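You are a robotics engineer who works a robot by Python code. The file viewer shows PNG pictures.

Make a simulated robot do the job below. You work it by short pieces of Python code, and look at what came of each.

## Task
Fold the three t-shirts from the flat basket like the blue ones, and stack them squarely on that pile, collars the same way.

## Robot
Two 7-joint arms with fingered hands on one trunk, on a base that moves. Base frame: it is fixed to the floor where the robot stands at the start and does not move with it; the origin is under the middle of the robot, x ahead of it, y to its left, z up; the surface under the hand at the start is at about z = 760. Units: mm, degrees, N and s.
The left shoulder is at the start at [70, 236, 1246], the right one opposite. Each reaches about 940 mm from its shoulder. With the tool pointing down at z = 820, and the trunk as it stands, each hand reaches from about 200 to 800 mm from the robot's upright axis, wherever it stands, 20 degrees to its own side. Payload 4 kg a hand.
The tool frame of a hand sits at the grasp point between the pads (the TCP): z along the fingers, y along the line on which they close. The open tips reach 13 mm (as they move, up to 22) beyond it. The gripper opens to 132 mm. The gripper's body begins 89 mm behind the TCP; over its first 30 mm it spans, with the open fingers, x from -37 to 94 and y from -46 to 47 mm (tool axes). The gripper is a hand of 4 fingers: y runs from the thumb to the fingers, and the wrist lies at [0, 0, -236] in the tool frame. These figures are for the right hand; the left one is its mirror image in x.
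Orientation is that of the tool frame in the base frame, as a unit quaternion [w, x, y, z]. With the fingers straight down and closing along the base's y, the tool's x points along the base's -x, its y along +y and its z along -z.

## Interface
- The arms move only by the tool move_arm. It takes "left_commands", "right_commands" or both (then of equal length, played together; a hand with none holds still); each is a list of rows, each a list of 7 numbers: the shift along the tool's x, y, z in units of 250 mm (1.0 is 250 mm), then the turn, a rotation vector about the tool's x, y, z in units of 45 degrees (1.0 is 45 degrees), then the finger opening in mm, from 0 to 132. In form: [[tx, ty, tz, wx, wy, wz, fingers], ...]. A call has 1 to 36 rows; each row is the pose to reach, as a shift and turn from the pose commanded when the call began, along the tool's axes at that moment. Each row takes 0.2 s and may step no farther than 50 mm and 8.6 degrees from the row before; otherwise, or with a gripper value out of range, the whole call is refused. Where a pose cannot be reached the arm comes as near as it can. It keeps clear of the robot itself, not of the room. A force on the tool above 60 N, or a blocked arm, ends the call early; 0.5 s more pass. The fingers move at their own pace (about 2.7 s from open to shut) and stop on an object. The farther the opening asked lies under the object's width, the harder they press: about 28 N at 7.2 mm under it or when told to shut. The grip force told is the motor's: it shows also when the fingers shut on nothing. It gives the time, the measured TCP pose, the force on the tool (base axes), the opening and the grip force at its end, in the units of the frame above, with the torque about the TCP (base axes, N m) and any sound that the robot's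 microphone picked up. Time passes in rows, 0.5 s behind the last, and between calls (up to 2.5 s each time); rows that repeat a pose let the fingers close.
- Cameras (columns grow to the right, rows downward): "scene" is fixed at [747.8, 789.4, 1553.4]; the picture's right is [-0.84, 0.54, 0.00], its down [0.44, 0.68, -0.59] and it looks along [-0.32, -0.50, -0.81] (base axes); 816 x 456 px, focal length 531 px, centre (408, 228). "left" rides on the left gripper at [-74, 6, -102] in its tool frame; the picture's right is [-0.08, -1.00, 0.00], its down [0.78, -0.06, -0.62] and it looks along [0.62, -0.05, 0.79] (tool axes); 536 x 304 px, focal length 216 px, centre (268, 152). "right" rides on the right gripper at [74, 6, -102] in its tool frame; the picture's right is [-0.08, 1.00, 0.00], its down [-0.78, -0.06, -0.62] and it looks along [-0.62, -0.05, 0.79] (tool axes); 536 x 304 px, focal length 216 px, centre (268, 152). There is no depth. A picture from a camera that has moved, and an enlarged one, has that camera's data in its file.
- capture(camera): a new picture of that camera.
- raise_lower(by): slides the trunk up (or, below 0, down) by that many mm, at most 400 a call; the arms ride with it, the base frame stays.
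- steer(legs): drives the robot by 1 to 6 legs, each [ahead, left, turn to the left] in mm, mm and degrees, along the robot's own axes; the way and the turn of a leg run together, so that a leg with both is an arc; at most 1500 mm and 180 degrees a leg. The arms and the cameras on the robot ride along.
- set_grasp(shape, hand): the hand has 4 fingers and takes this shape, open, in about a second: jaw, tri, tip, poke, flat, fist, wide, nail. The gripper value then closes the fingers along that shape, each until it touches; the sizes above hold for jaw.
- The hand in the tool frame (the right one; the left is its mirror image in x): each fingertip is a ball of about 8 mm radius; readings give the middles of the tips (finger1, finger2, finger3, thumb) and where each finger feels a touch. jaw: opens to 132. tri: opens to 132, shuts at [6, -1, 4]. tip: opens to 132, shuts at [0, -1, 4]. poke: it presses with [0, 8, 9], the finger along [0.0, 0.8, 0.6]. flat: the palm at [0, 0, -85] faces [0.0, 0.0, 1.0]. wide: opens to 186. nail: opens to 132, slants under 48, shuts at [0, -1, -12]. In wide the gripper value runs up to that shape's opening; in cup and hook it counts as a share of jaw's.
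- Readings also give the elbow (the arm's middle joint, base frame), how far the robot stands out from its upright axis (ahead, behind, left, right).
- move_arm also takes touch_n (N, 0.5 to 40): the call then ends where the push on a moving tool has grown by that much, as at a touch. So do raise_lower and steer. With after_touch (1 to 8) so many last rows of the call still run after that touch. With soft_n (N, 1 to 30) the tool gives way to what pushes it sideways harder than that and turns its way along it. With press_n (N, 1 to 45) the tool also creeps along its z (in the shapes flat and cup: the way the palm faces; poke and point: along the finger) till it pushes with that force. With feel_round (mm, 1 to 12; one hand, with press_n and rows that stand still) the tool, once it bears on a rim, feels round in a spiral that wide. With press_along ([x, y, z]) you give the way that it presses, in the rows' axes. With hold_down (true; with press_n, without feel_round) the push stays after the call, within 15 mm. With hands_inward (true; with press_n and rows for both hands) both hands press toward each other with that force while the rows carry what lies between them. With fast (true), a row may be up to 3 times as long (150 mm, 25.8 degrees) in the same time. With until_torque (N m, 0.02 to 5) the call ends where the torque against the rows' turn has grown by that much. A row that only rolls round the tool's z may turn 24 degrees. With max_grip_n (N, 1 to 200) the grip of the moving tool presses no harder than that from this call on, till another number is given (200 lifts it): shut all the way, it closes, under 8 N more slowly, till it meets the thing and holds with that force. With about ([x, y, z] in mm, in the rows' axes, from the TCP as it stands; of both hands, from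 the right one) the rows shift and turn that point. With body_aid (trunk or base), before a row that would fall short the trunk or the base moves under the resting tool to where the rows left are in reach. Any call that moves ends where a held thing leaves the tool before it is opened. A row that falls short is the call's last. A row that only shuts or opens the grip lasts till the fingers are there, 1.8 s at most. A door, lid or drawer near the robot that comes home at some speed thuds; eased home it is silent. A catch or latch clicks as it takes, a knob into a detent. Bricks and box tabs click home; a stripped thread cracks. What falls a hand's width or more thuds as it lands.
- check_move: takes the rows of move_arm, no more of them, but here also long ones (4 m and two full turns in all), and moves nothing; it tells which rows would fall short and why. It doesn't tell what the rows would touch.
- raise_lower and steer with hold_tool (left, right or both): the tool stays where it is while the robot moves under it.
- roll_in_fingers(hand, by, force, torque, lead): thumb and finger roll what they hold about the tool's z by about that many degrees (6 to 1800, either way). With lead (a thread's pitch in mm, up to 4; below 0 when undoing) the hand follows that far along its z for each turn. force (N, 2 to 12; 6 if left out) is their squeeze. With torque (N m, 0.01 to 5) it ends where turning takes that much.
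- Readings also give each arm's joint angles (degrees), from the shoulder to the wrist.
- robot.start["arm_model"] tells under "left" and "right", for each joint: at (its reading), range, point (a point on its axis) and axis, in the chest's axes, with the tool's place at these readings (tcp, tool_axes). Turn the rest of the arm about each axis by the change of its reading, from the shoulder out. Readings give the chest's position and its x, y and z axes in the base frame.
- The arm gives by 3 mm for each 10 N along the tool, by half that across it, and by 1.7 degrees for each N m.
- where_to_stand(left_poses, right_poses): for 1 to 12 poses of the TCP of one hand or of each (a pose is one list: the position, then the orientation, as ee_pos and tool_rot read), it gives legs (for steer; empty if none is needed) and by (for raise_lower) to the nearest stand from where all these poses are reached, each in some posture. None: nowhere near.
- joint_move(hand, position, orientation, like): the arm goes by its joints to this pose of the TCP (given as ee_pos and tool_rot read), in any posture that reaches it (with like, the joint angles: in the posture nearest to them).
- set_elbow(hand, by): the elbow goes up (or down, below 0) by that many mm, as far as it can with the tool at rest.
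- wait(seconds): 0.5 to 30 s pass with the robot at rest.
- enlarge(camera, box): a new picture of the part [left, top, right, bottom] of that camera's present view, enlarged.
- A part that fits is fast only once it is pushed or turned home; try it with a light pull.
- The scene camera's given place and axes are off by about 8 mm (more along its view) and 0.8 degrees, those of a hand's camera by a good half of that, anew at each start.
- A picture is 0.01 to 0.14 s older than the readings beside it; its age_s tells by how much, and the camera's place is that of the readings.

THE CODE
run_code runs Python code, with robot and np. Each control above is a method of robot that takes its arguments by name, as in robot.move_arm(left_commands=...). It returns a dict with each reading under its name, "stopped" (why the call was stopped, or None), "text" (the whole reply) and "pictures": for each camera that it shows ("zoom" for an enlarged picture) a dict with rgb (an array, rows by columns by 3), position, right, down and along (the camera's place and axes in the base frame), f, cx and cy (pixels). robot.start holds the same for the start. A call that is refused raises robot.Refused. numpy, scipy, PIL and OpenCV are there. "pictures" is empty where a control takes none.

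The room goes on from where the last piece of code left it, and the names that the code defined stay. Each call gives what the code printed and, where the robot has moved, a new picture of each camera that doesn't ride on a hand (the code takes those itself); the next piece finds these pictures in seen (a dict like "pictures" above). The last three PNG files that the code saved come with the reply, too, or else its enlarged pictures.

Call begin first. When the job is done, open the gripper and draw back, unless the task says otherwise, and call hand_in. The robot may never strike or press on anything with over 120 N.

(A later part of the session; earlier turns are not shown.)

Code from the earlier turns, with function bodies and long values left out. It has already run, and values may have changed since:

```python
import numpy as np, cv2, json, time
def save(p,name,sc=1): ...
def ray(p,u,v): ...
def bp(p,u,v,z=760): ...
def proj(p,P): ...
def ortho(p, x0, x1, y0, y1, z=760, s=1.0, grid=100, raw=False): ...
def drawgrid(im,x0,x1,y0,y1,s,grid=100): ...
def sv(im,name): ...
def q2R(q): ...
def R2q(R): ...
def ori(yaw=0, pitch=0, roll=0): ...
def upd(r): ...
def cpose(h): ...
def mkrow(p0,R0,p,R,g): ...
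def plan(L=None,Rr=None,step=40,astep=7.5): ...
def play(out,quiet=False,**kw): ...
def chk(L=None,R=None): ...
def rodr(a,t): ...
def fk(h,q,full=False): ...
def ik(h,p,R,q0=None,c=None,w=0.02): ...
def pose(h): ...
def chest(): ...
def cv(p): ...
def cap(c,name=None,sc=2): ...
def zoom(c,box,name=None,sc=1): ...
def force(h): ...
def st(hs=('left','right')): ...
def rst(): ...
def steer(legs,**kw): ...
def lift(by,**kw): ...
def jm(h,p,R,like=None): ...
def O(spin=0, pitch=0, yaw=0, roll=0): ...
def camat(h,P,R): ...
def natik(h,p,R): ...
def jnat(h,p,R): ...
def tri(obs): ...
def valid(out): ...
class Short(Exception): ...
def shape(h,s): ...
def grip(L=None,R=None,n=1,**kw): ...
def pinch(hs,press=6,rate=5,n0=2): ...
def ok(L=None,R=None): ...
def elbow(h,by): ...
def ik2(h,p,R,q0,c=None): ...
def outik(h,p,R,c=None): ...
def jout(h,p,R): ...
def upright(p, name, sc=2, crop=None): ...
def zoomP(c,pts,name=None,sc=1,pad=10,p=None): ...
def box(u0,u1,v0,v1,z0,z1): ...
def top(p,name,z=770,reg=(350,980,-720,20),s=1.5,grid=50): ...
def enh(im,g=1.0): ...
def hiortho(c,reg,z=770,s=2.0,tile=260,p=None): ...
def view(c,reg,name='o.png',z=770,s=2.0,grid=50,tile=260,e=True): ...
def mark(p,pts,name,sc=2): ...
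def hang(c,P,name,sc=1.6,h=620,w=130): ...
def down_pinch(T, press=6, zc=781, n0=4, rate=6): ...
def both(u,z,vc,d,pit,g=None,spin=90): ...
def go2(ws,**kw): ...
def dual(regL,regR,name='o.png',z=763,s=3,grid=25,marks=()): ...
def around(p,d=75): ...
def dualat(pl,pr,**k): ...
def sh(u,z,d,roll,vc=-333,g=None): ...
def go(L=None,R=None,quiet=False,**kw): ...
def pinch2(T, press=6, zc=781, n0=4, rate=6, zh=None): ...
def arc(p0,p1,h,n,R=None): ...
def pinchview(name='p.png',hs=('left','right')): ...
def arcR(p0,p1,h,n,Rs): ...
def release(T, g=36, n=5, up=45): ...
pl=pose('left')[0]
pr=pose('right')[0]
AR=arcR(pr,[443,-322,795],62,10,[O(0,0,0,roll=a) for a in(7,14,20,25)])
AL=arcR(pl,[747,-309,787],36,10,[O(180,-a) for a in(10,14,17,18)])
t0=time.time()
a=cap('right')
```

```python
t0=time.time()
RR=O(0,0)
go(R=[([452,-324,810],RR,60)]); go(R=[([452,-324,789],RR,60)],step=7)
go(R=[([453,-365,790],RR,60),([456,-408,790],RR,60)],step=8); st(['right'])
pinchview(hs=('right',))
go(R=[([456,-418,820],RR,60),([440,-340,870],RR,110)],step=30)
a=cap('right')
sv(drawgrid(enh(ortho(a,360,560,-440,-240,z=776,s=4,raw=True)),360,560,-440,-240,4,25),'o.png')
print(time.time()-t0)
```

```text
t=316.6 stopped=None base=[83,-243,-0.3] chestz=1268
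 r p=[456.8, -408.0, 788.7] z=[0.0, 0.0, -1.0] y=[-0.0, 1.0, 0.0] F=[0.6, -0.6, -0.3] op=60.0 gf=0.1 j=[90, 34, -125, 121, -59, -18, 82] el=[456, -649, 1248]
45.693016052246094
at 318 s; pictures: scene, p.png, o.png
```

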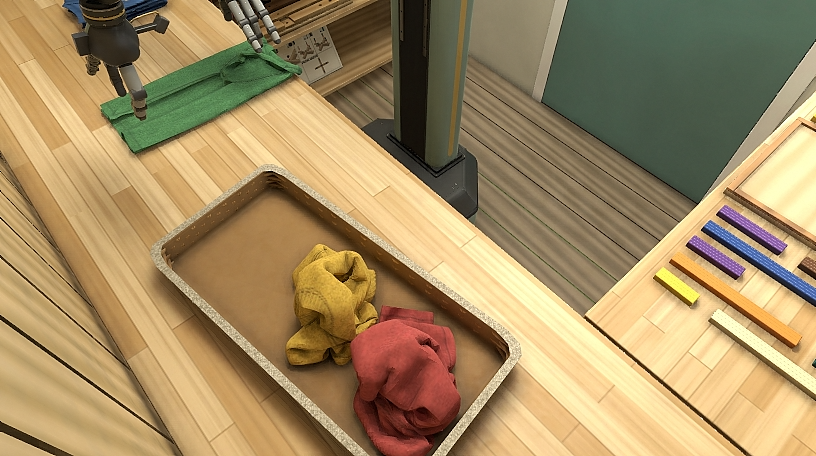

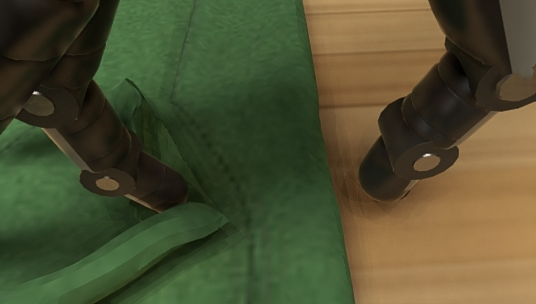

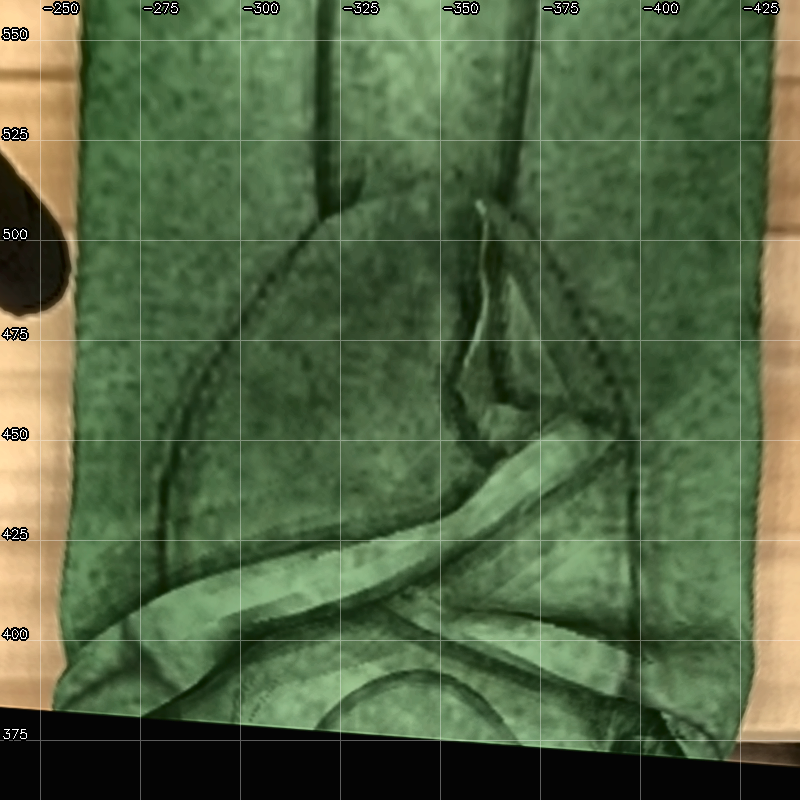

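```python
t0=time.time()
go(L=[([600,-130,920],O(90,0),40)],R=[([500,-420,920],O(90,0),40)],step=45)
steer([[0,-97,0]])
W=dict(L=[([480,-200,900],O(30,0),40),([405,-252,850],O(0,0,0,roll=-4),40)],R=[([480,-480,900],O(150,0),40),([405,-428,850],O(180,0,0,roll=4),40)])
print(ok(**W))
go(**W,step=45); st()
dual((330,550,-400,-180),(330,550,-500,-280),s=2.4,z=770,grid=25)
print(time.time()-t0)
```

```text
ok
t=327.2 stopped=None base=[85,-336,-0.1] chestz=1278
 l p=[404.4, -253.0, 849.3] z=[-0.0, -0.07, -1.0] y=[-0.0, 1.0, -0.07] F=[-0.3, -0.3, 0.8] op=39.2 gf=0.1 j=[100, 20, -128, 131, -53, -15, -76] el=[486, -9, 1315]
 r p=[406.6, -426.8, 849.5] z=[0.0, 0.07, -1.0] y=[0.0, -1.0, -0.07] F=[0.9, 0.6, -0.4] op=39.7 gf=0.2 j=[101, 20, -129, 132, -52, -15, -77] el=[486, -668, 1321]
10.442607879638672
at 327 s; pictures: scene, o.png
```

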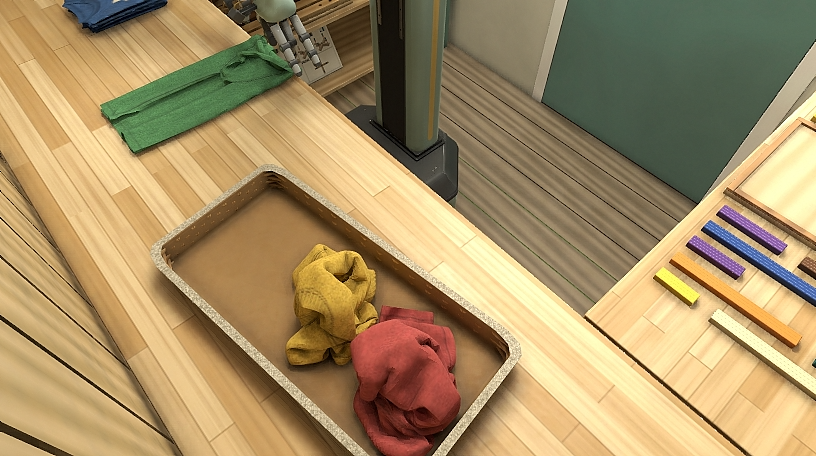

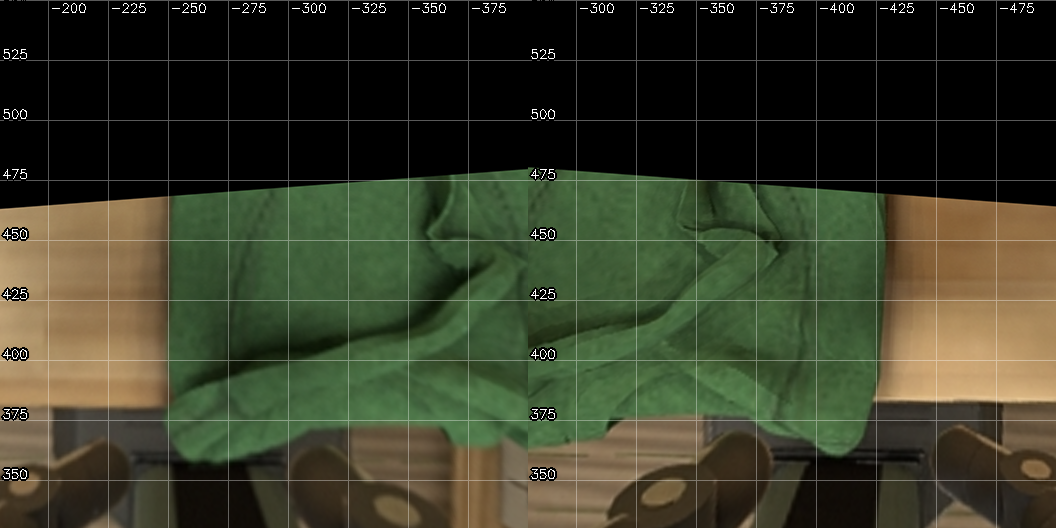

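```python
t0=time.time()
pinch2({'left':([400,-256],O(0,0,0,roll=-4),40,(0,-15)),'right':([400,-421],O(180,0,0,roll=4),40,(0,15))},zh=815,zc=784)
pl=pose('left')[0]; pr=pose('right')[0]
pinchview()
go(L=[([408,pl[1],830],O(0,-5,0,roll=-8))],R=[([408,pr[1],830],O(180,-5,0,roll=8))],step=15); st()
zs=zoomP('scene',box(360,800,-600,-150,760,780),'z.png',1.4)
print(time.time()-t0)
```

```text
left pinched at [ 398.9 -271.9  774.1] op 16.9 F [-1.1  1.5  6.1]
right pinched at [ 399.7 -407.   776.3] op 0.0 F [-0.4  0.5  4.9]
t=334.8 stopped=None base=[85,-336,-0.1] chestz=1294
 l p=[408.8, -271.6, 827.7] z=[0.09, -0.15, -0.99] y=[0.02, 0.99, -0.14] F=[0.5, -0.1, -0.5] op=14.7 gf=28.1 j=[89, 22, -125, 129, -53, -29, -83] el=[482, 4, 1266]
 r p=[408.4, -405.5, 830.3] z=[0.08, 0.14, -0.99] y=[0.01, -0.99, -0.14] F=[-0.1, 0.5, -0.1] op=0.0 gf=28.2 j=[89, 23, -124, 129, -54, -28, -83] el=[480, -684, 1271]
78.48355770111084
at 335 s; pictures: scene, p.png, z.png
```

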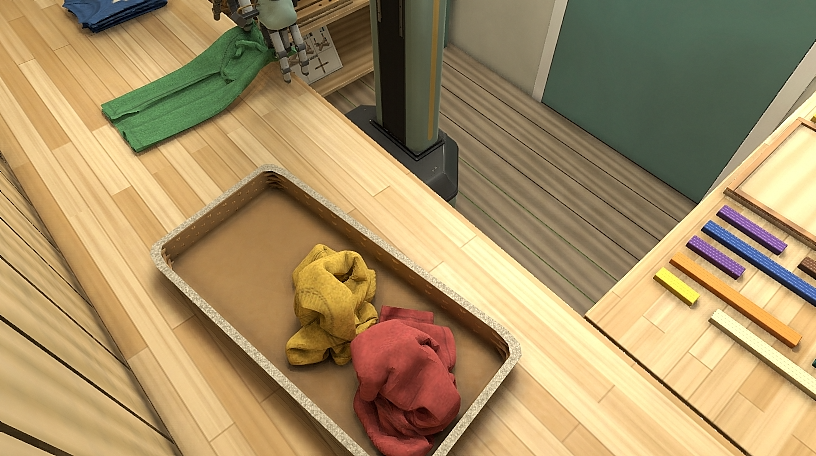

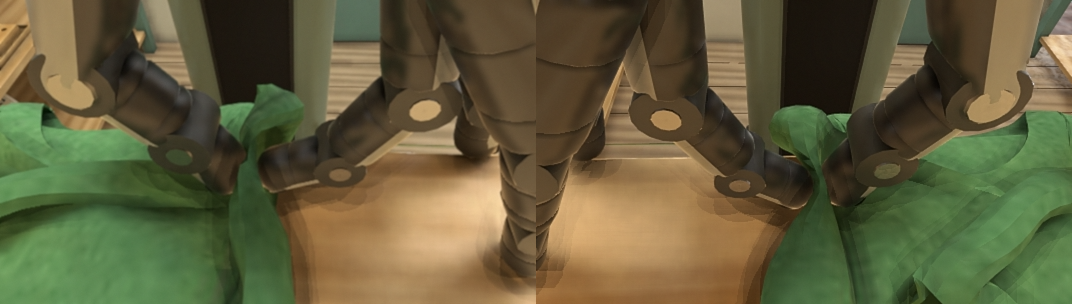

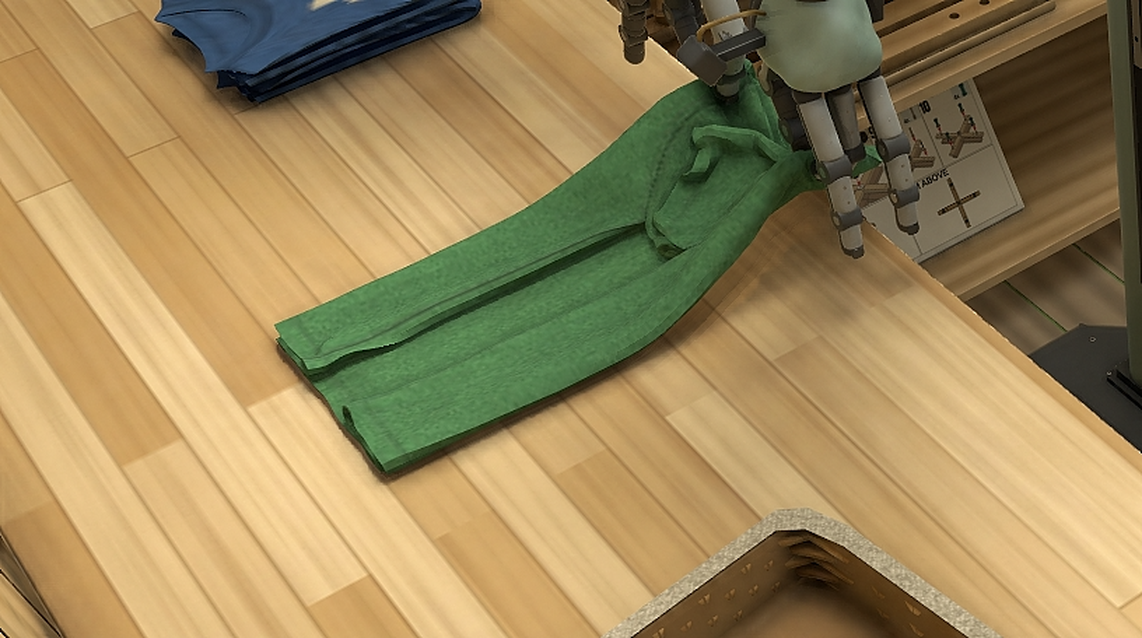

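```python
t0=time.time()
def sd(u,z,vc,d,pit,roll=8,g=None): return ([u,vc+d/2,z],O(0,pit,0,roll=-roll),g),([u,vc-d/2,z],O(180,pit,0,roll=roll),g)
go2([sd(440,880,-340,137,-5),sd(500,915,-341,138,0),sd(570,925,-342,138,5),sd(640,905,-344,138,5)],step=20); st()
zs=zoomP('scene',box(480,800,-500,-200,760,930),'z.png',1.4)
pinchview()
print(time.time()-t0)
```

```text
t=338.6 stopped=None base=[85,-336,-0.1] chestz=1295
 l p=[639.8, -275.7, 903.4] z=[-0.08, -0.14, -0.99] y=[-0.01, 0.99, -0.14] F=[0.2, 0.2, 0.4] op=14.7 gf=28.0 j=[99, 17, -120, 84, -58, 18, -110] el=[493, -28, 1334]
 r p=[639.8, -413.8, 903.3] z=[-0.09, 0.14, -0.99] y=[-0.01, -0.99, -0.14] F=[0.5, -1.0, -0.1] op=0.0 gf=28.3 j=[99, 18, -120, 84, -58, 19, -112] el=[490, -656, 1332]
42.981582164764404
at 339 s; pictures: scene, z.png, p.png
```

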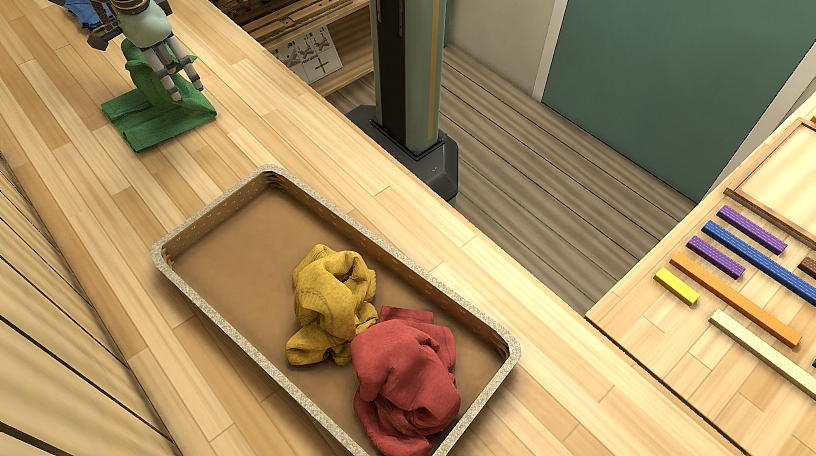

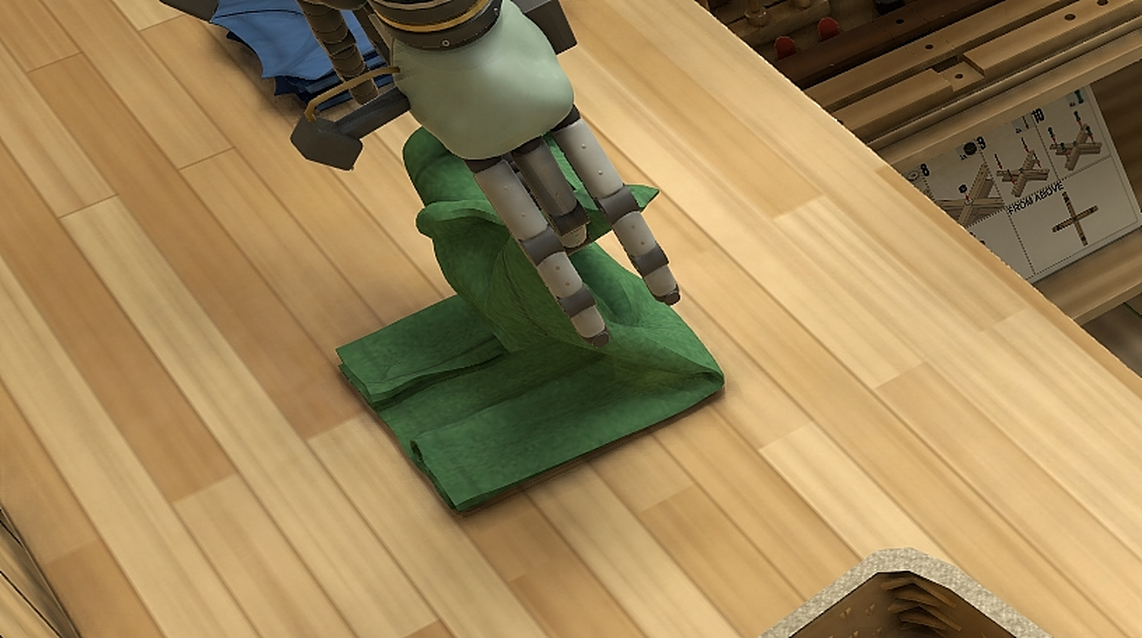

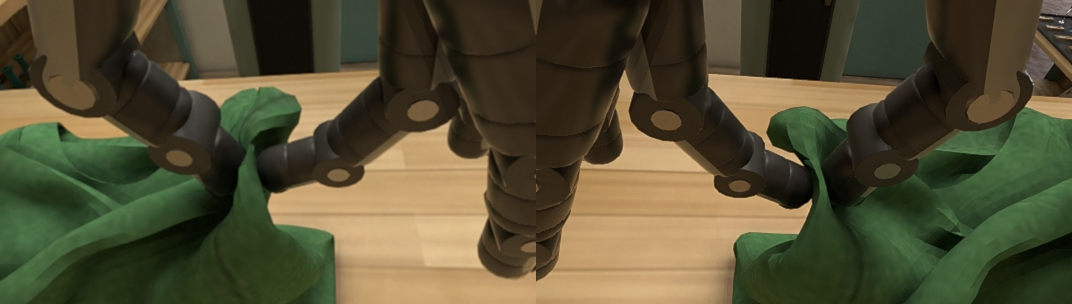

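```python
t0=time.time()
print('fold corner',bp(zs,722/1.4,380/1.4,767),'hem corner',bp(zs,455/1.4,512/1.4,763))
go2([sd(670,870,-345,138,5),sd(690,835,-345,138,5)],step=20); st()
zs=zoomP('scene',box(520,800,-480,-220,760,850),'z.png',1.4)
dual((520,800,-400,-180),(520,800,-500,-280),s=2.0,z=768,grid=25)
print(time.time()-t0)
```

```text
fold corner [ 592.10110548 -267.89994753  767.        ] hem corner [ 773.11350061 -274.87564153  763.        ]
t=340.9 stopped=None base=[85,-336,-0.1] chestz=1295
 l p=[692.1, -277.1, 832.7] z=[-0.08, -0.14, -0.99] y=[-0.01, 0.99, -0.14] F=[0.8, -0.1, 0.3] op=14.6 gf=27.5 j=[90, 8, -125, 62, -53, 24, -119] el=[501, -83, 1278]
 r p=[689.9, -412.6, 832.0] z=[-0.09, 0.14, -0.99] y=[-0.01, -0.99, -0.14] F=[-0.2, -0.3, -0.5] op=0.0 gf=27.9 j=[90, 9, -125, 62, -54, 24, -121] el=[496, -603, 1275]
28.012630462646484
at 341 s; pictures: scene, z.png, o.png
```

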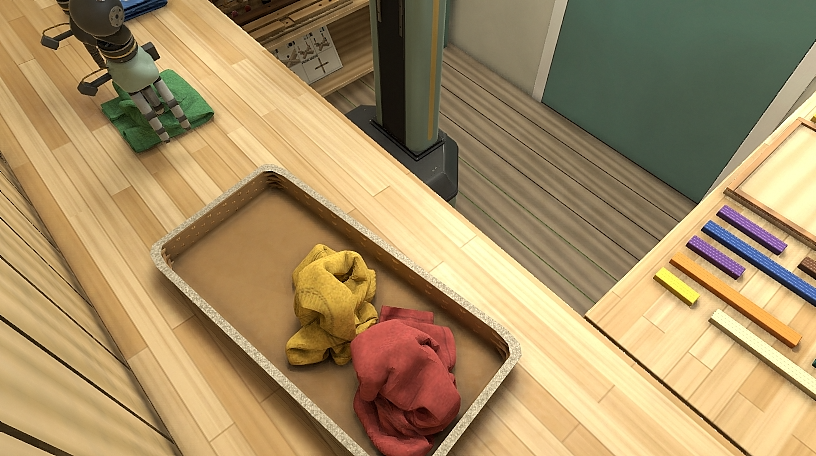

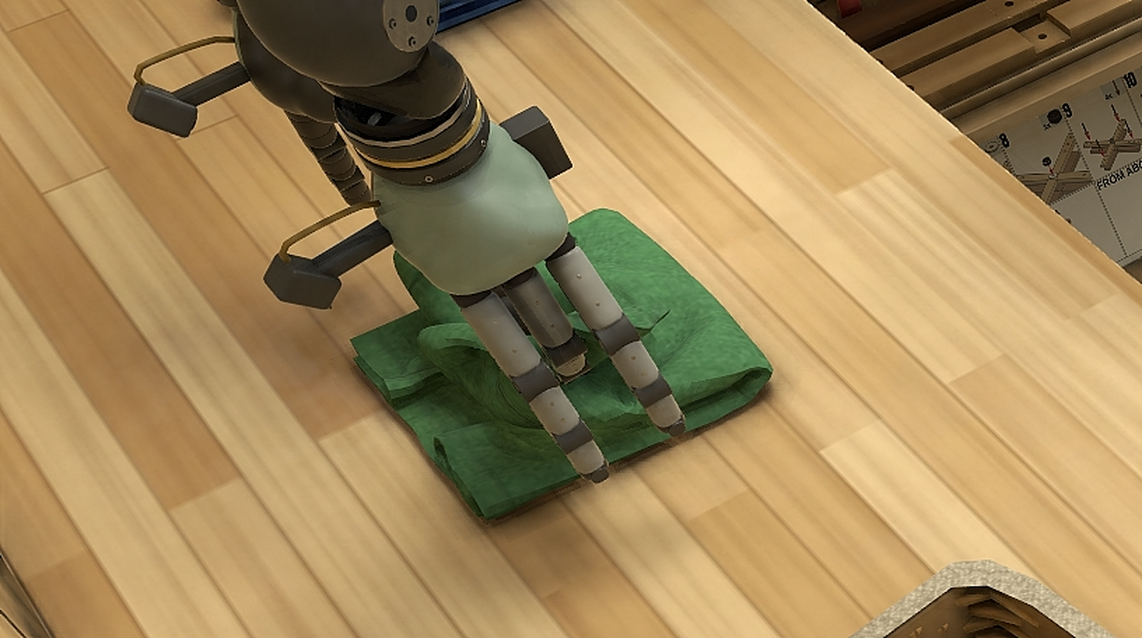

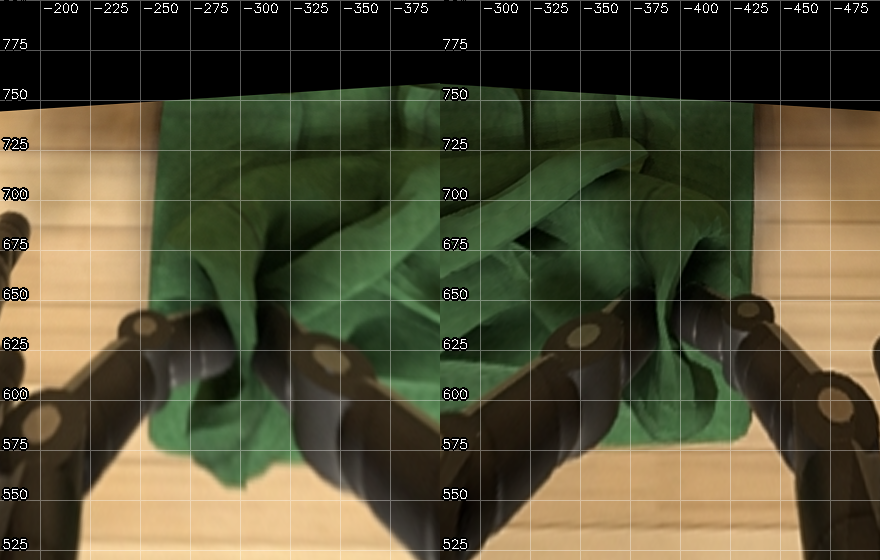

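```python
def fl(u,z,vc,d,sp,rho,pit=0,yaw=0,g=None): return ([u,vc+d/2,z],O(sp,pit,yaw,roll=-rho),g),([u,vc-d/2,z],O(180-sp,pit,-yaw,roll=rho),g)
def ok2(W): return ok(L=[w[0] for w in W],R=[w[1] for w in W])
for cz in(1295,1180):
  c=(np.array([90,-336,cz]),np.eye(3))
  for u,z,sp,rho,yaw in((650,880,0,45,0),(650,880,90,60,0),(700,850,120,60,0),(735,815,135,55,0),(735,815,135,55,15),(735,815,135,45,10)):
    w=fl(u,z,-345,138,sp,rho,yaw=yaw)[0]; x=ik2('left',w[0],w[1],np.array([90,20,-110,70,-50,0,-120+sp]),c); print(cz,u,z,sp,rho,yaw,np.round(x[0]),round(x[1]+x[2]))
print(ok2([fl(650,880,-345,138,0,45),fl(650,880,-345,138,90,55),fl(700,850,-345,138,120,50,yaw=10)]))
```

```text
1295 650 880 0 45 0 [  72.   41.  -95.   85.  -41.   21. -135.] 0
1295 650 880 90 60 0 [ 59.  42. -82.  78. -40.  32. -55.] 0
1295 700 850 120 60 0 [ 59.  30. -80.  55. -48.  39. -36.] 0
1295 735 815 135 55 0 [ 64.  17. -92.  33. -47.  48. -23.] 0
1295 735 815 135 55 15 [ 56.  32. -82.  61. -33.  25.  -5.] 0
1295 735 815 135 45 10 [ 62.  27. -83.  57. -45.  20.  -9.] 0
1180 650 880 0 45 0 [  82.   45.  -91.   94.  -48.   23. -125.] 0
1180 650 880 90 60 0 [ 70.  49. -84.  91. -40.  32. -41.] 0
1180 700 850 120 60 0 [ 69.  40. -81.  74. -46.  36. -20.] 0
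1180 735 815 135 55 0 [ 70.  31. -83.  58. -52.  37. -13.] 0
1180 735 815 135 55 15 [ 67.  41. -84.  79. -35.  21.   8.] 0
1180 735 815 135 45 10 [ 73.  35. -85.  74. -48.  19.   4.] 0
ok
at 341 s; pictures: scene
```

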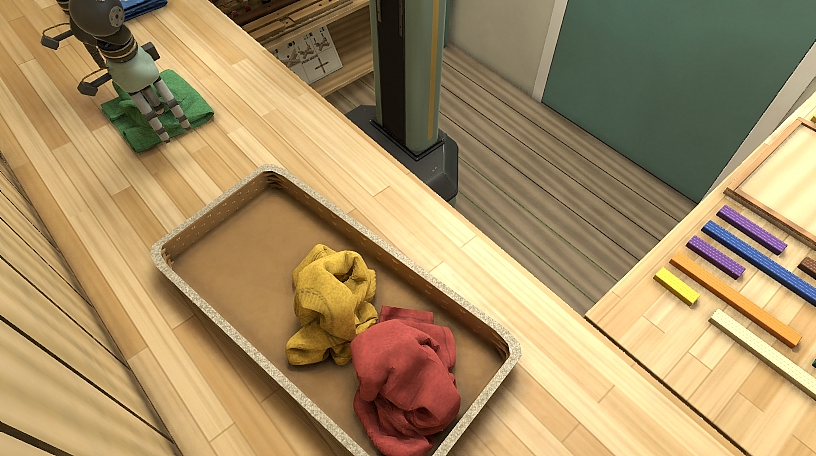

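```python
t0=time.time()
go2([fl(670,890,-345,140,0,55),fl(675,895,-345,142,90,62)],step=20); st()
zs=zoomP('scene',box(560,800,-480,-150,760,950),'z.png',1.4)
pinchview()
print(ok2([fl(720,850,-345,142,125,62),fl(745,815,-345,142,140,62)]))
print(time.time()-t0)
```

```text
t=345.4 stopped=None base=[85,-336,-0.1] chestz=1295
 l p=[674.9, -273.4, 893.9] z=[-0.0, -0.88, -0.47] y=[-1.0, 0.0, -0.0] F=[0.0, -0.6, 0.4] op=13.6 gf=27.9 j=[62, 40, -83, 72, -40, 37, -55] el=[406, 95, 1162]
 r p=[676.0, -415.2, 891.2] z=[-0.0, 0.88, -0.48] y=[-1.0, -0.0, 0.0] F=[-0.8, -0.7, 1.0] op=0.0 gf=28.2 j=[62, 40, -82, 71, -42, 38, -57] el=[404, -774, 1161]
ok
61.67131447792053
at 346 s; pictures: scene, z.png, p.png
```

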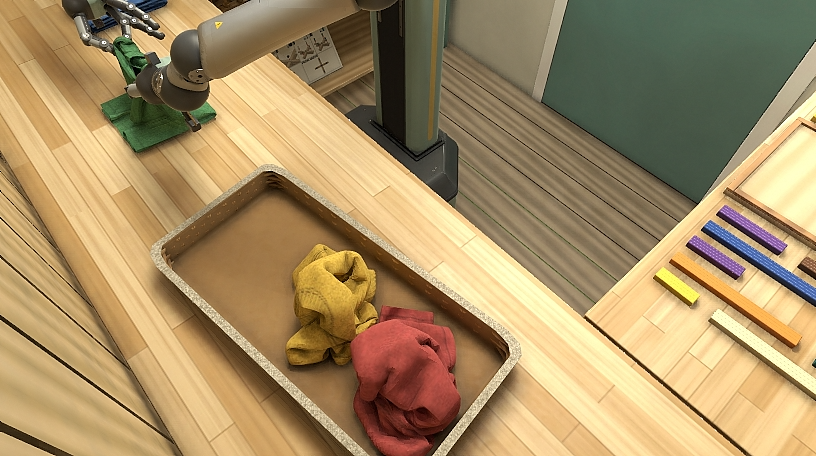

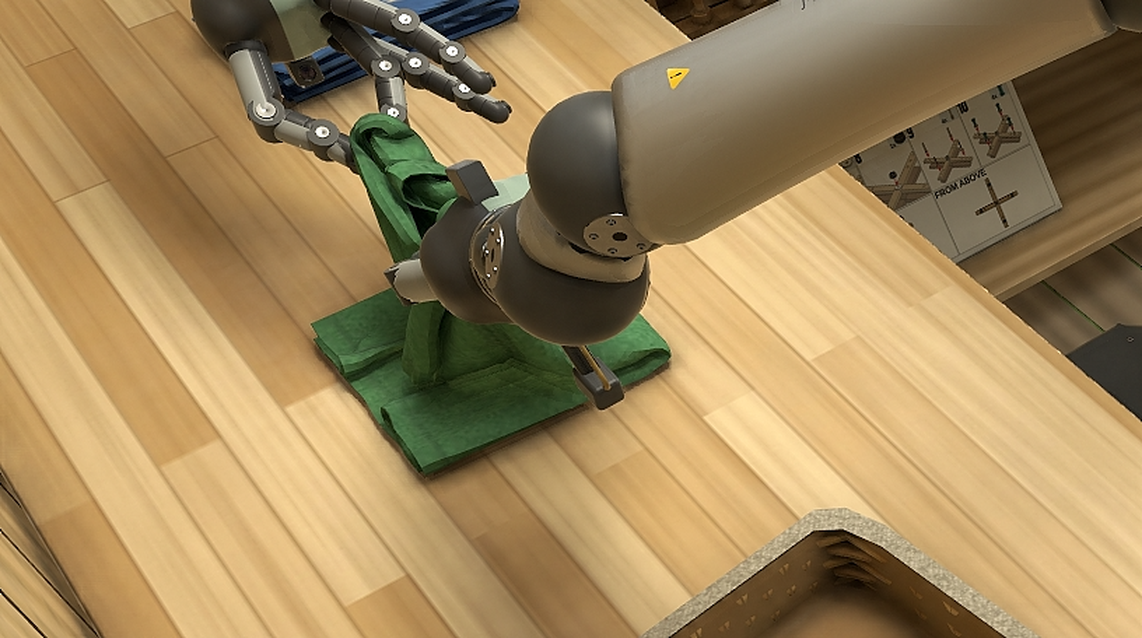

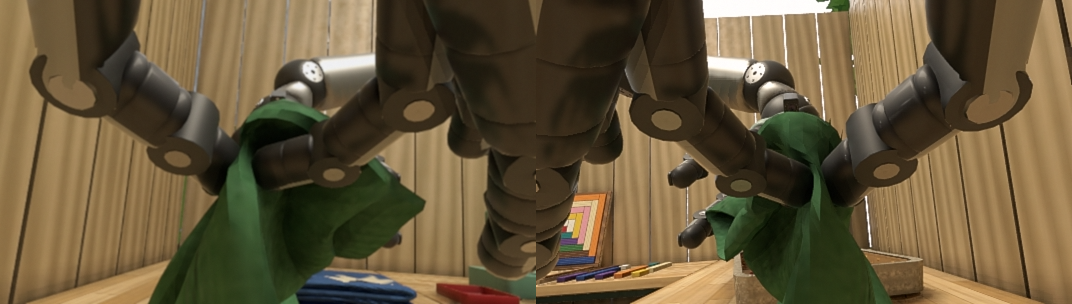

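```python
t0=time.time()
W=[fl(720,865,-345,146,125,64),fl(748,835,-345,148,155,66)]
print(ok2(W))
go2(W,step=15); st()
zs=zoomP('scene',box(560,800,-480,-150,760,900),'z.png',1.4)
pinchview()
print(time.time()-t0)
```

```text
ok
t=348.4 stopped=None base=[85,-336,-0.1] chestz=1291
 l p=[751.3, -271.7, 831.5] z=[-0.0, -0.92, -0.4] y=[-0.43, -0.36, 0.83] F=[-0.4, -0.4, 0.5] op=13.5 gf=28.3 j=[64, 10, -102, 13, -32, 73, 6] el=[460, -74, 1132]
 r p=[751.8, -419.5, 831.4] z=[-0.0, 0.91, -0.41] y=[-0.43, 0.37, 0.83] F=[0.2, -0.1, -0.9] op=0.0 gf=27.5 j=[63, 10, -104, 12, -29, 75, 8] el=[460, -606, 1130]
30.79410719871521
at 349 s; pictures: scene, z.png, p.png
```

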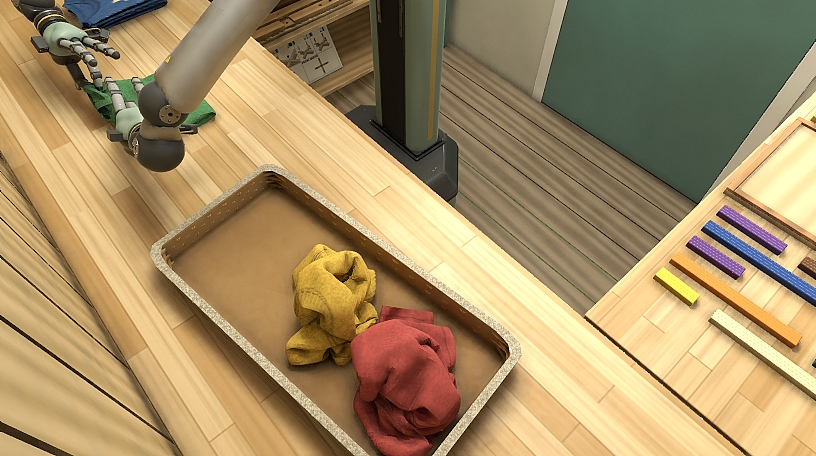

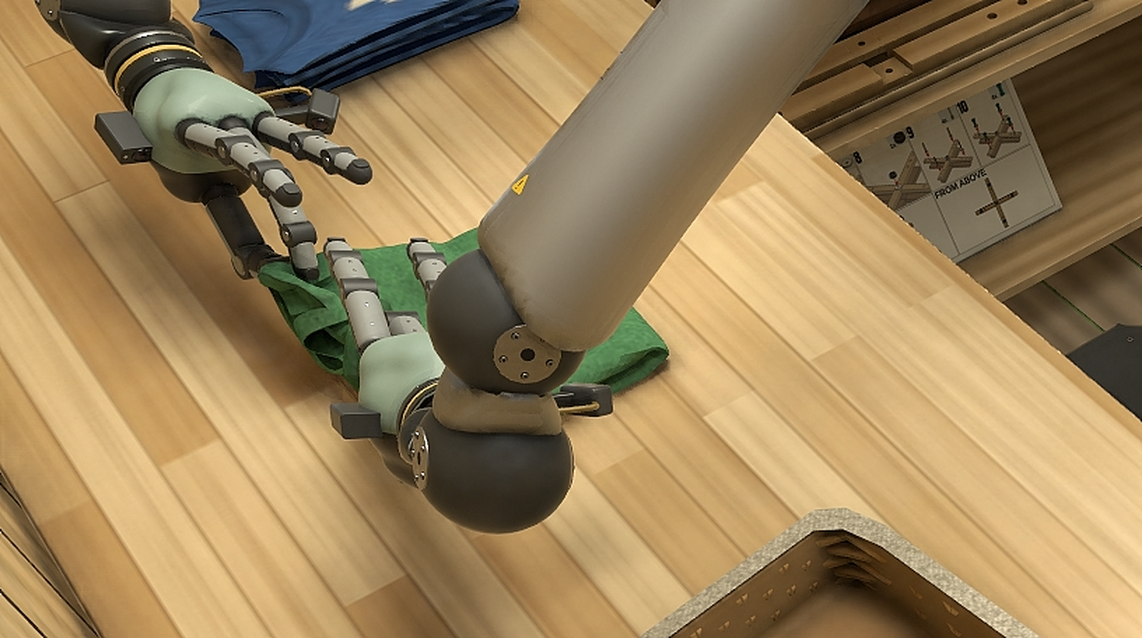

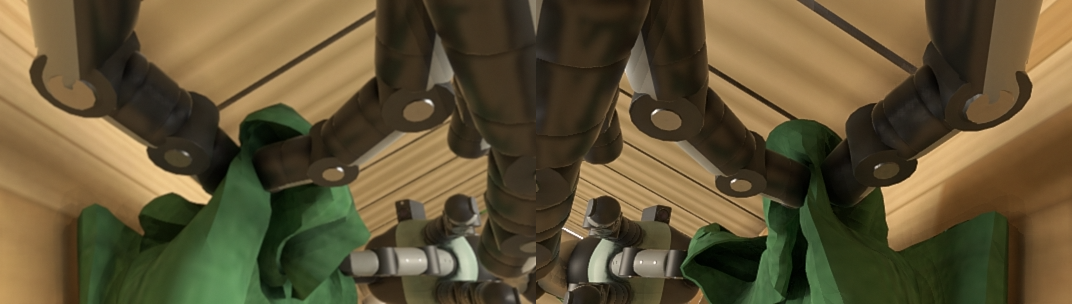

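```python
t0=time.time()
lift(-22); st()
grip(L=24,R=24)
pl,Rl=pose('left'); pr,Rr=pose('right')
go(L=[(pl+[-5,30,3],Rl),(pl+[-30,70,50],Rl)],R=[(pr+[-5,-30,3],Rr),(pr+[-30,-70,50],Rr)],step=15)
go(L=[([660,-100,950],O(130,0,0,roll=-20),60)],R=[([620,-520,950],O(50,0,0,roll=20),100)],step=45)
go(R=[([640,-360,920],O(0,0),120)],step=45); st()
zs=zoomP('scene',box(560,820,-480,-220,760,800),'z.png',1.4)
view('right',(560,840,-480,-200),s=3,z=775,grid=25,e=False)
print(time.time()-t0)
```

```text
t=349.6 stopped=None base=[85,-336,-0.1] chestz=1271
 l p=[751.9, -270.6, 810.9] z=[-0.0, -0.92, -0.4] y=[-0.43, -0.36, 0.83] F=[0.5, 0.2, -0.1] op=13.5 gf=28.3 j=[63, 10, -102, 13, -31, 73, 6] el=[463, -74, 1110]
 r p=[751.5, -417.8, 810.4] z=[0.0, 0.91, -0.41] y=[-0.42, 0.37, 0.83] F=[0.2, 0.3, -0.8] op=0.0 gf=27.6 j=[63, 10, -104, 13, -28, 75, 9] el=[458, -609, 1107]
t=358.8 stopped=None base=[85,-336,-0.1] chestz=1264
 l p=[655.8, -101.1, 951.6] z=[-0.0, -0.35, -0.94] y=[-0.76, -0.61, 0.23] F=[0.5, -0.1, -0.2] op=58.4 gf=0.1 j=[92, 50, -96, 90, -73, 17, -8] el=[400, 141, 1271]
 r p=[639.8, -357.7, 919.9] z=[-0.01, 0.0, -1.0] y=[-0.0, 1.0, 0.0] F=[-0.5, 0.5, 0.2] op=119.9 gf=0.0 j=[101, 8, -112, 82, -71, 13, 74] el=[494, -596, 1316]
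59.96601104736328
at 359 s; pictures: scene, z.png, o.png
```

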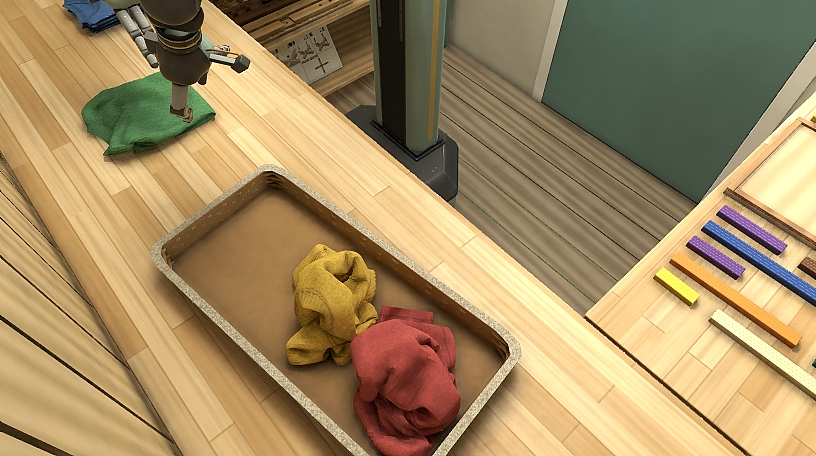

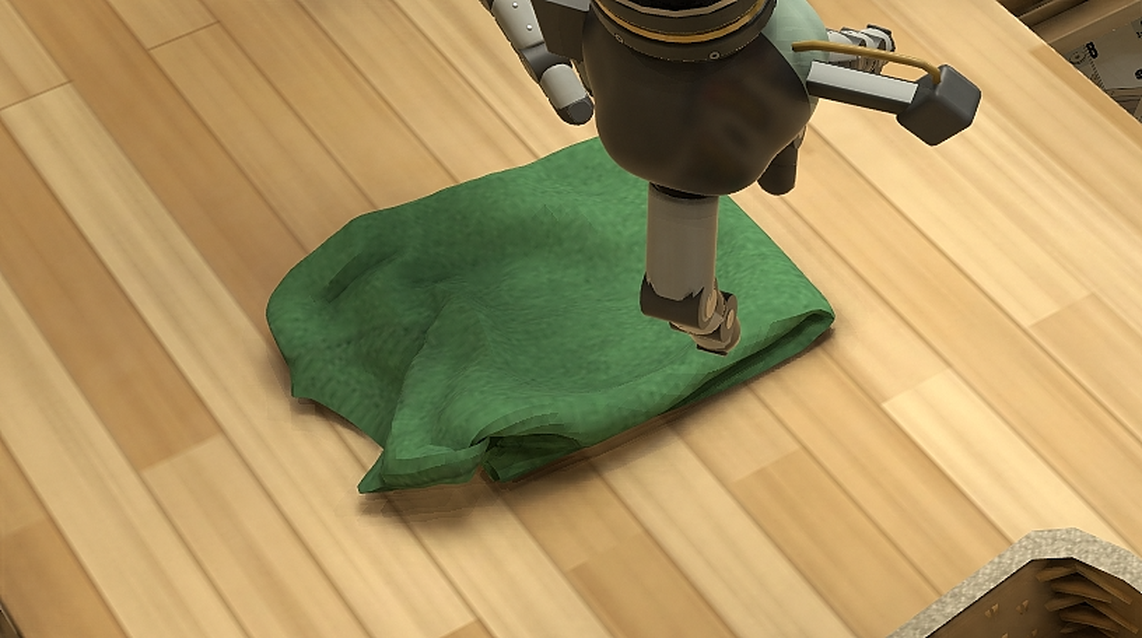

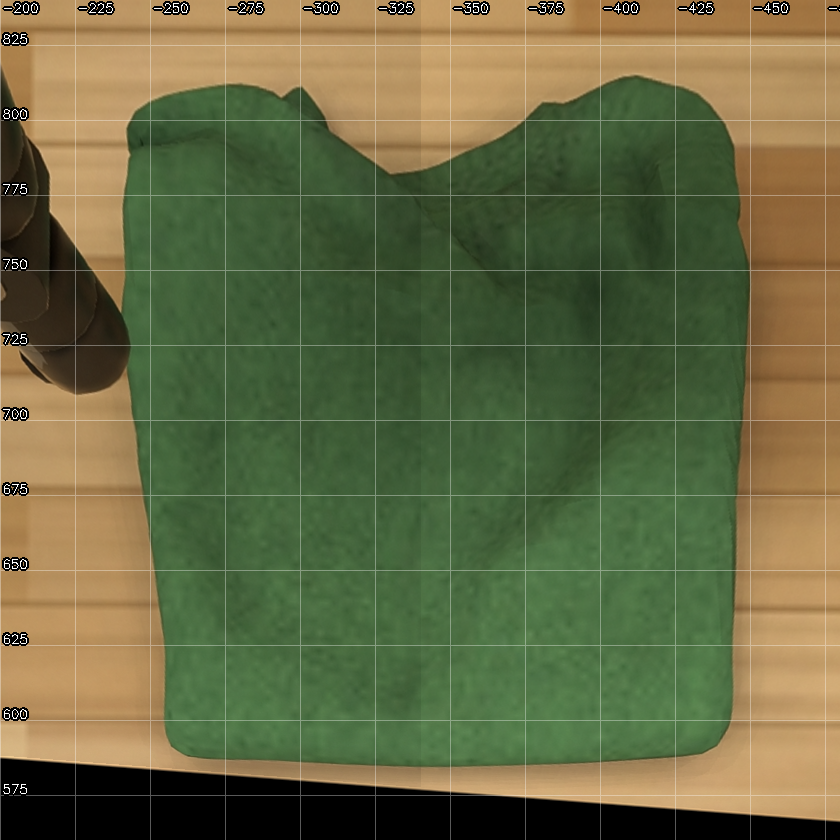

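```python
t0=time.time()
W=dict(L=[([700,-140,830],O(90,0,0,roll=-30),132)],R=[([720,-560,850],O(90,0,0,roll=30),132)])
print(ok(**W)); go(**W,step=45); st()
a=zoomP('left',box(580,820,-440,-250,760,800)); upright(a,'left.png',1.8)
b=zoomP('right',box(580,820,-440,-250,760,800)); upright(b,'right.png',1.8)
zs=zoomP('scene',box(560,820,-480,-220,760,800),'z.png',1.4)
print(time.time()-t0)
```

```text
ok
t=362.5 stopped=None base=[85,-336,-0.1] chestz=1266
 l p=[698.1, -142.9, 830.3] z=[0.0, -0.5, -0.87] y=[-1.0, -0.0, -0.0] F=[0.1, -0.4, 1.0] op=131.4 gf=0.1 j=[81, 40, -104, 71, -52, 25, -55] el=[434, 98, 1214]
 r p=[716.0, -561.4, 849.9] z=[-0.01, 0.5, -0.86] y=[-1.0, -0.0, 0.01] F=[-0.1, -0.1, 0.2] op=131.9 gf=0.0 j=[93, 36, -128, 68, -36, 39, -45] el=[450, -758, 1268]
13.711827516555786
at 363 s; pictures: scene, left.png, right.png, z.png
```

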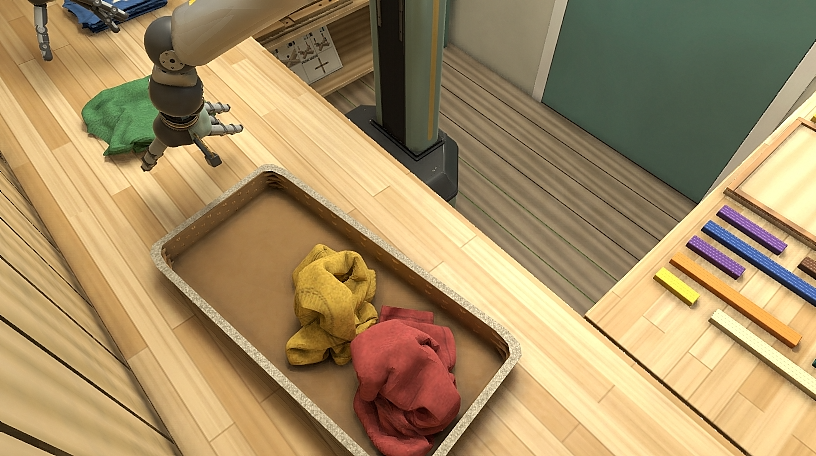

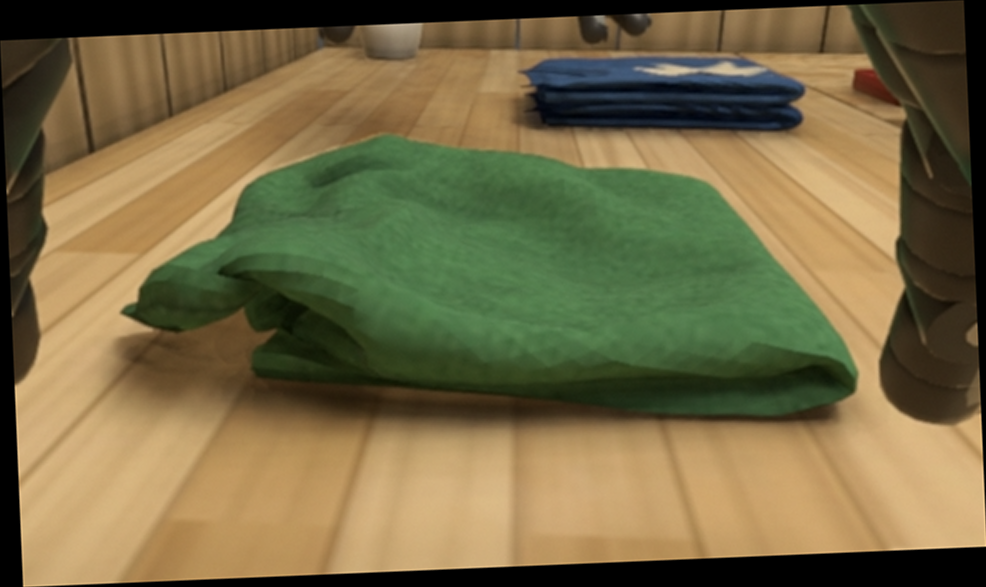

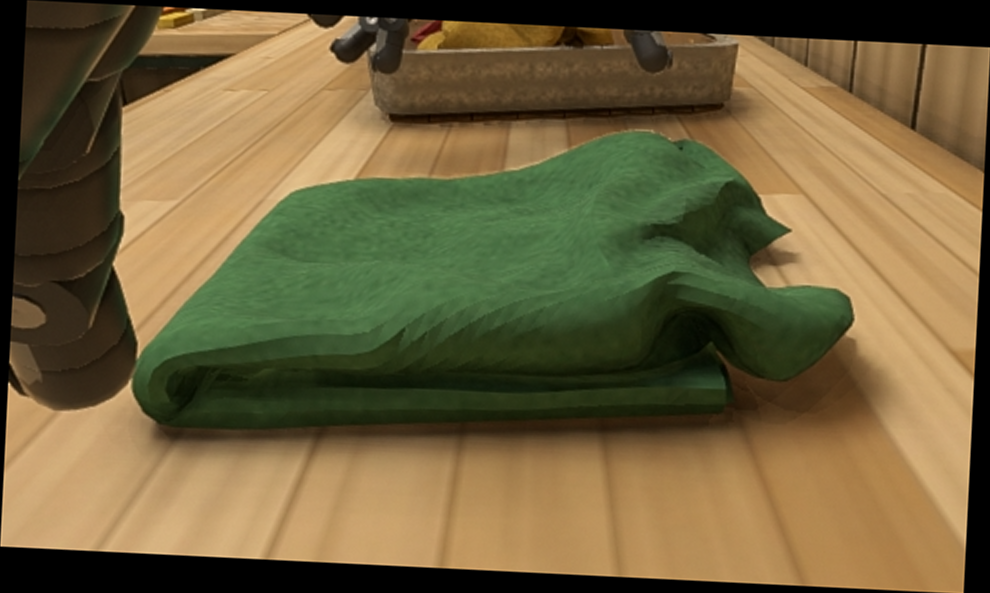

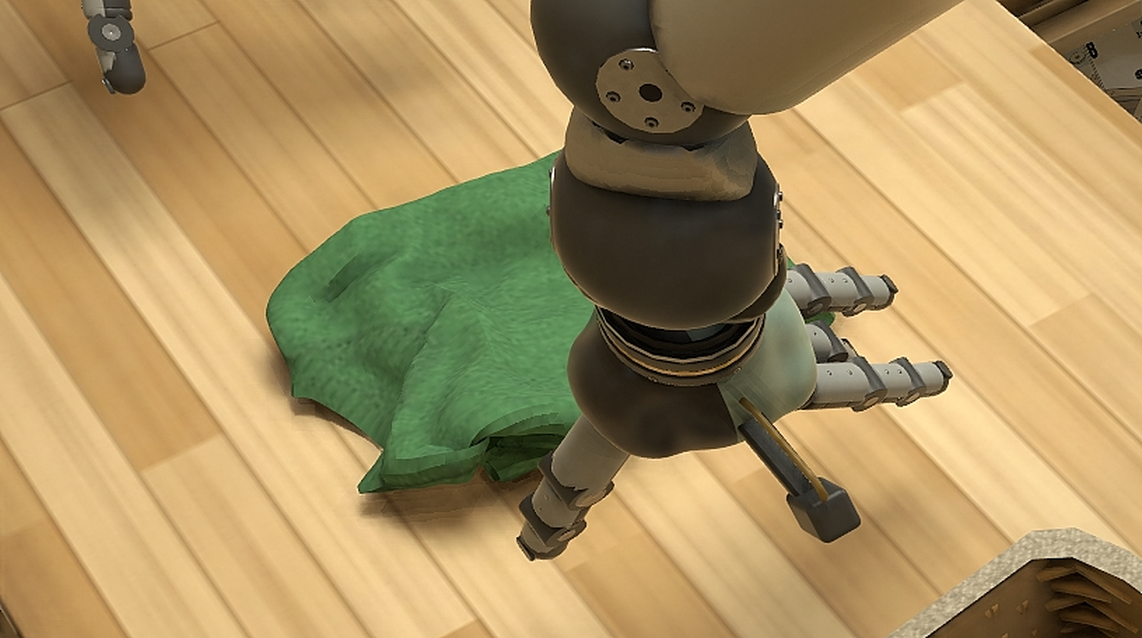

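```python
t0=time.time()
W=dict(L=[([560,-60,930],O(110,0),132),([330,150,900],O(130,0),132),([300,170,800],O(130,0),132)],R=[([700,-560,930],O(90,0),60)]*3)
print(ok(**W)); go(**W,step=45); st()
a=cap('left'); upright(a,'left.png',1.8)
S=cap('scene'); print('back wall',bp(S,600,137,0),bp(S,700,203,0),bp(S,450,42,0))
print(time.time()-t0)
```

```text
ok
t=367.0 stopped=None base=[85,-336,-0.1] chestz=1270
 l p=[295.2, 169.7, 801.6] z=[-0.0, 0.0, -1.0] y=[-0.77, -0.64, 0.0] F=[0.0, -0.4, 0.1] op=131.4 gf=0.0 j=[66, 107, -107, 123, -52, -14, -40] el=[86, 240, 1288]
 r p=[698.5, -560.2, 932.3] z=[-0.01, 0.0, -1.0] y=[-1.0, -0.0, 0.01] F=[-0.2, -1.5, -0.1] op=59.5 gf=0.0 j=[106, 26, -125, 79, -66, 19, -38] el=[466, -703, 1341]
back wall [-789.29547229   -7.70636763    0.        ] [-784.62793954  452.68926966    0.        ] [-775.90425858 -885.77703201    0.        ]
10.244376420974731
at 367 s; pictures: scene, left.png
```

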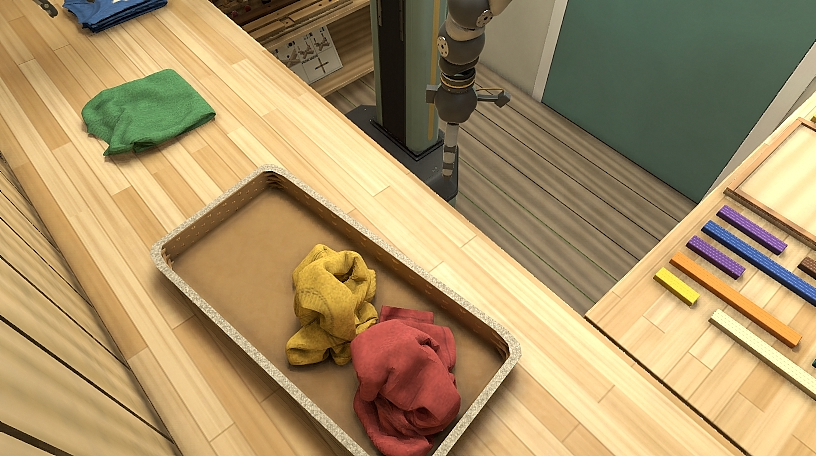

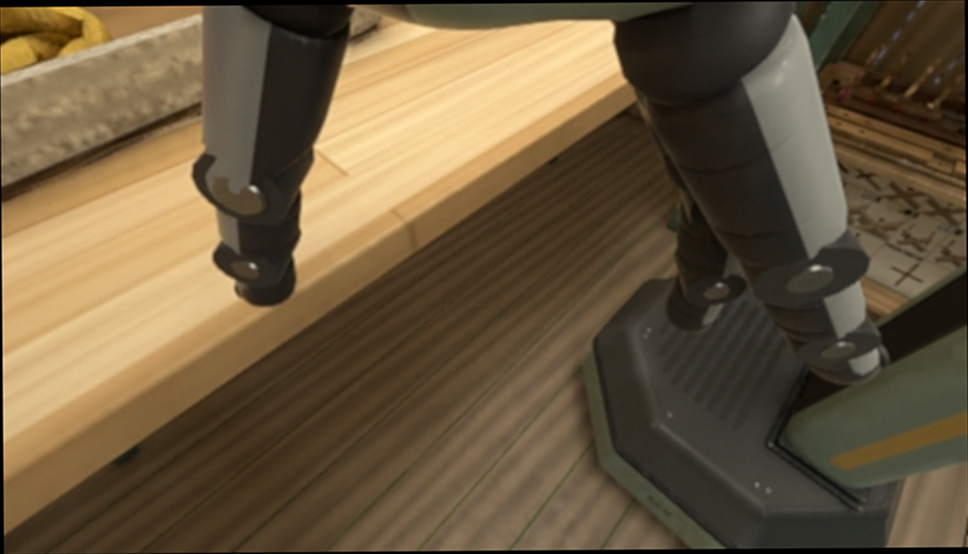

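```python
t0=time.time()
go(L=[([330,150,900],O(130,0),60),([560,-100,930],O(90,0),60)],step=45)
steer([[90,0,0]])
go(L=[([790,-265,860],O(90,0),36)],R=[([790,-425,860],O(90,0),36)],step=45); st()
dual((700,860,-360,-200),(700,860,-500,-340),s=3.3,z=780,grid=25)
zs=zoomP('scene',box(700,840,-480,-220,760,800),'z.png',1.2)
print(time.time()-t0)
```

```text
!! left off by 7.4 0.5
STOP: None []
t=374.1 stopped=None base=[170,-335,-0.4] chestz=1269
 l p=[789.1, -264.9, 858.7] z=[0.0, 0.0, -1.0] y=[-1.0, 0.0, -0.0] F=[-0.9, -0.5, 0.1] op=35.7 gf=0.0 j=[93, 9, -116, 66, -67, 12, -30] el=[588, -78, 1275]
 r p=[790.2, -425.2, 860.9] z=[0.0, 0.0, -1.0] y=[-1.0, -0.01, -0.0] F=[-0.4, 0.1, 0.7] op=35.3 gf=0.1 j=[95, 9, -121, 68, -63, 15, -29] el=[584, -602, 1288]
15.76316213607788
at 374 s; pictures: scene, o.png, z.png
```

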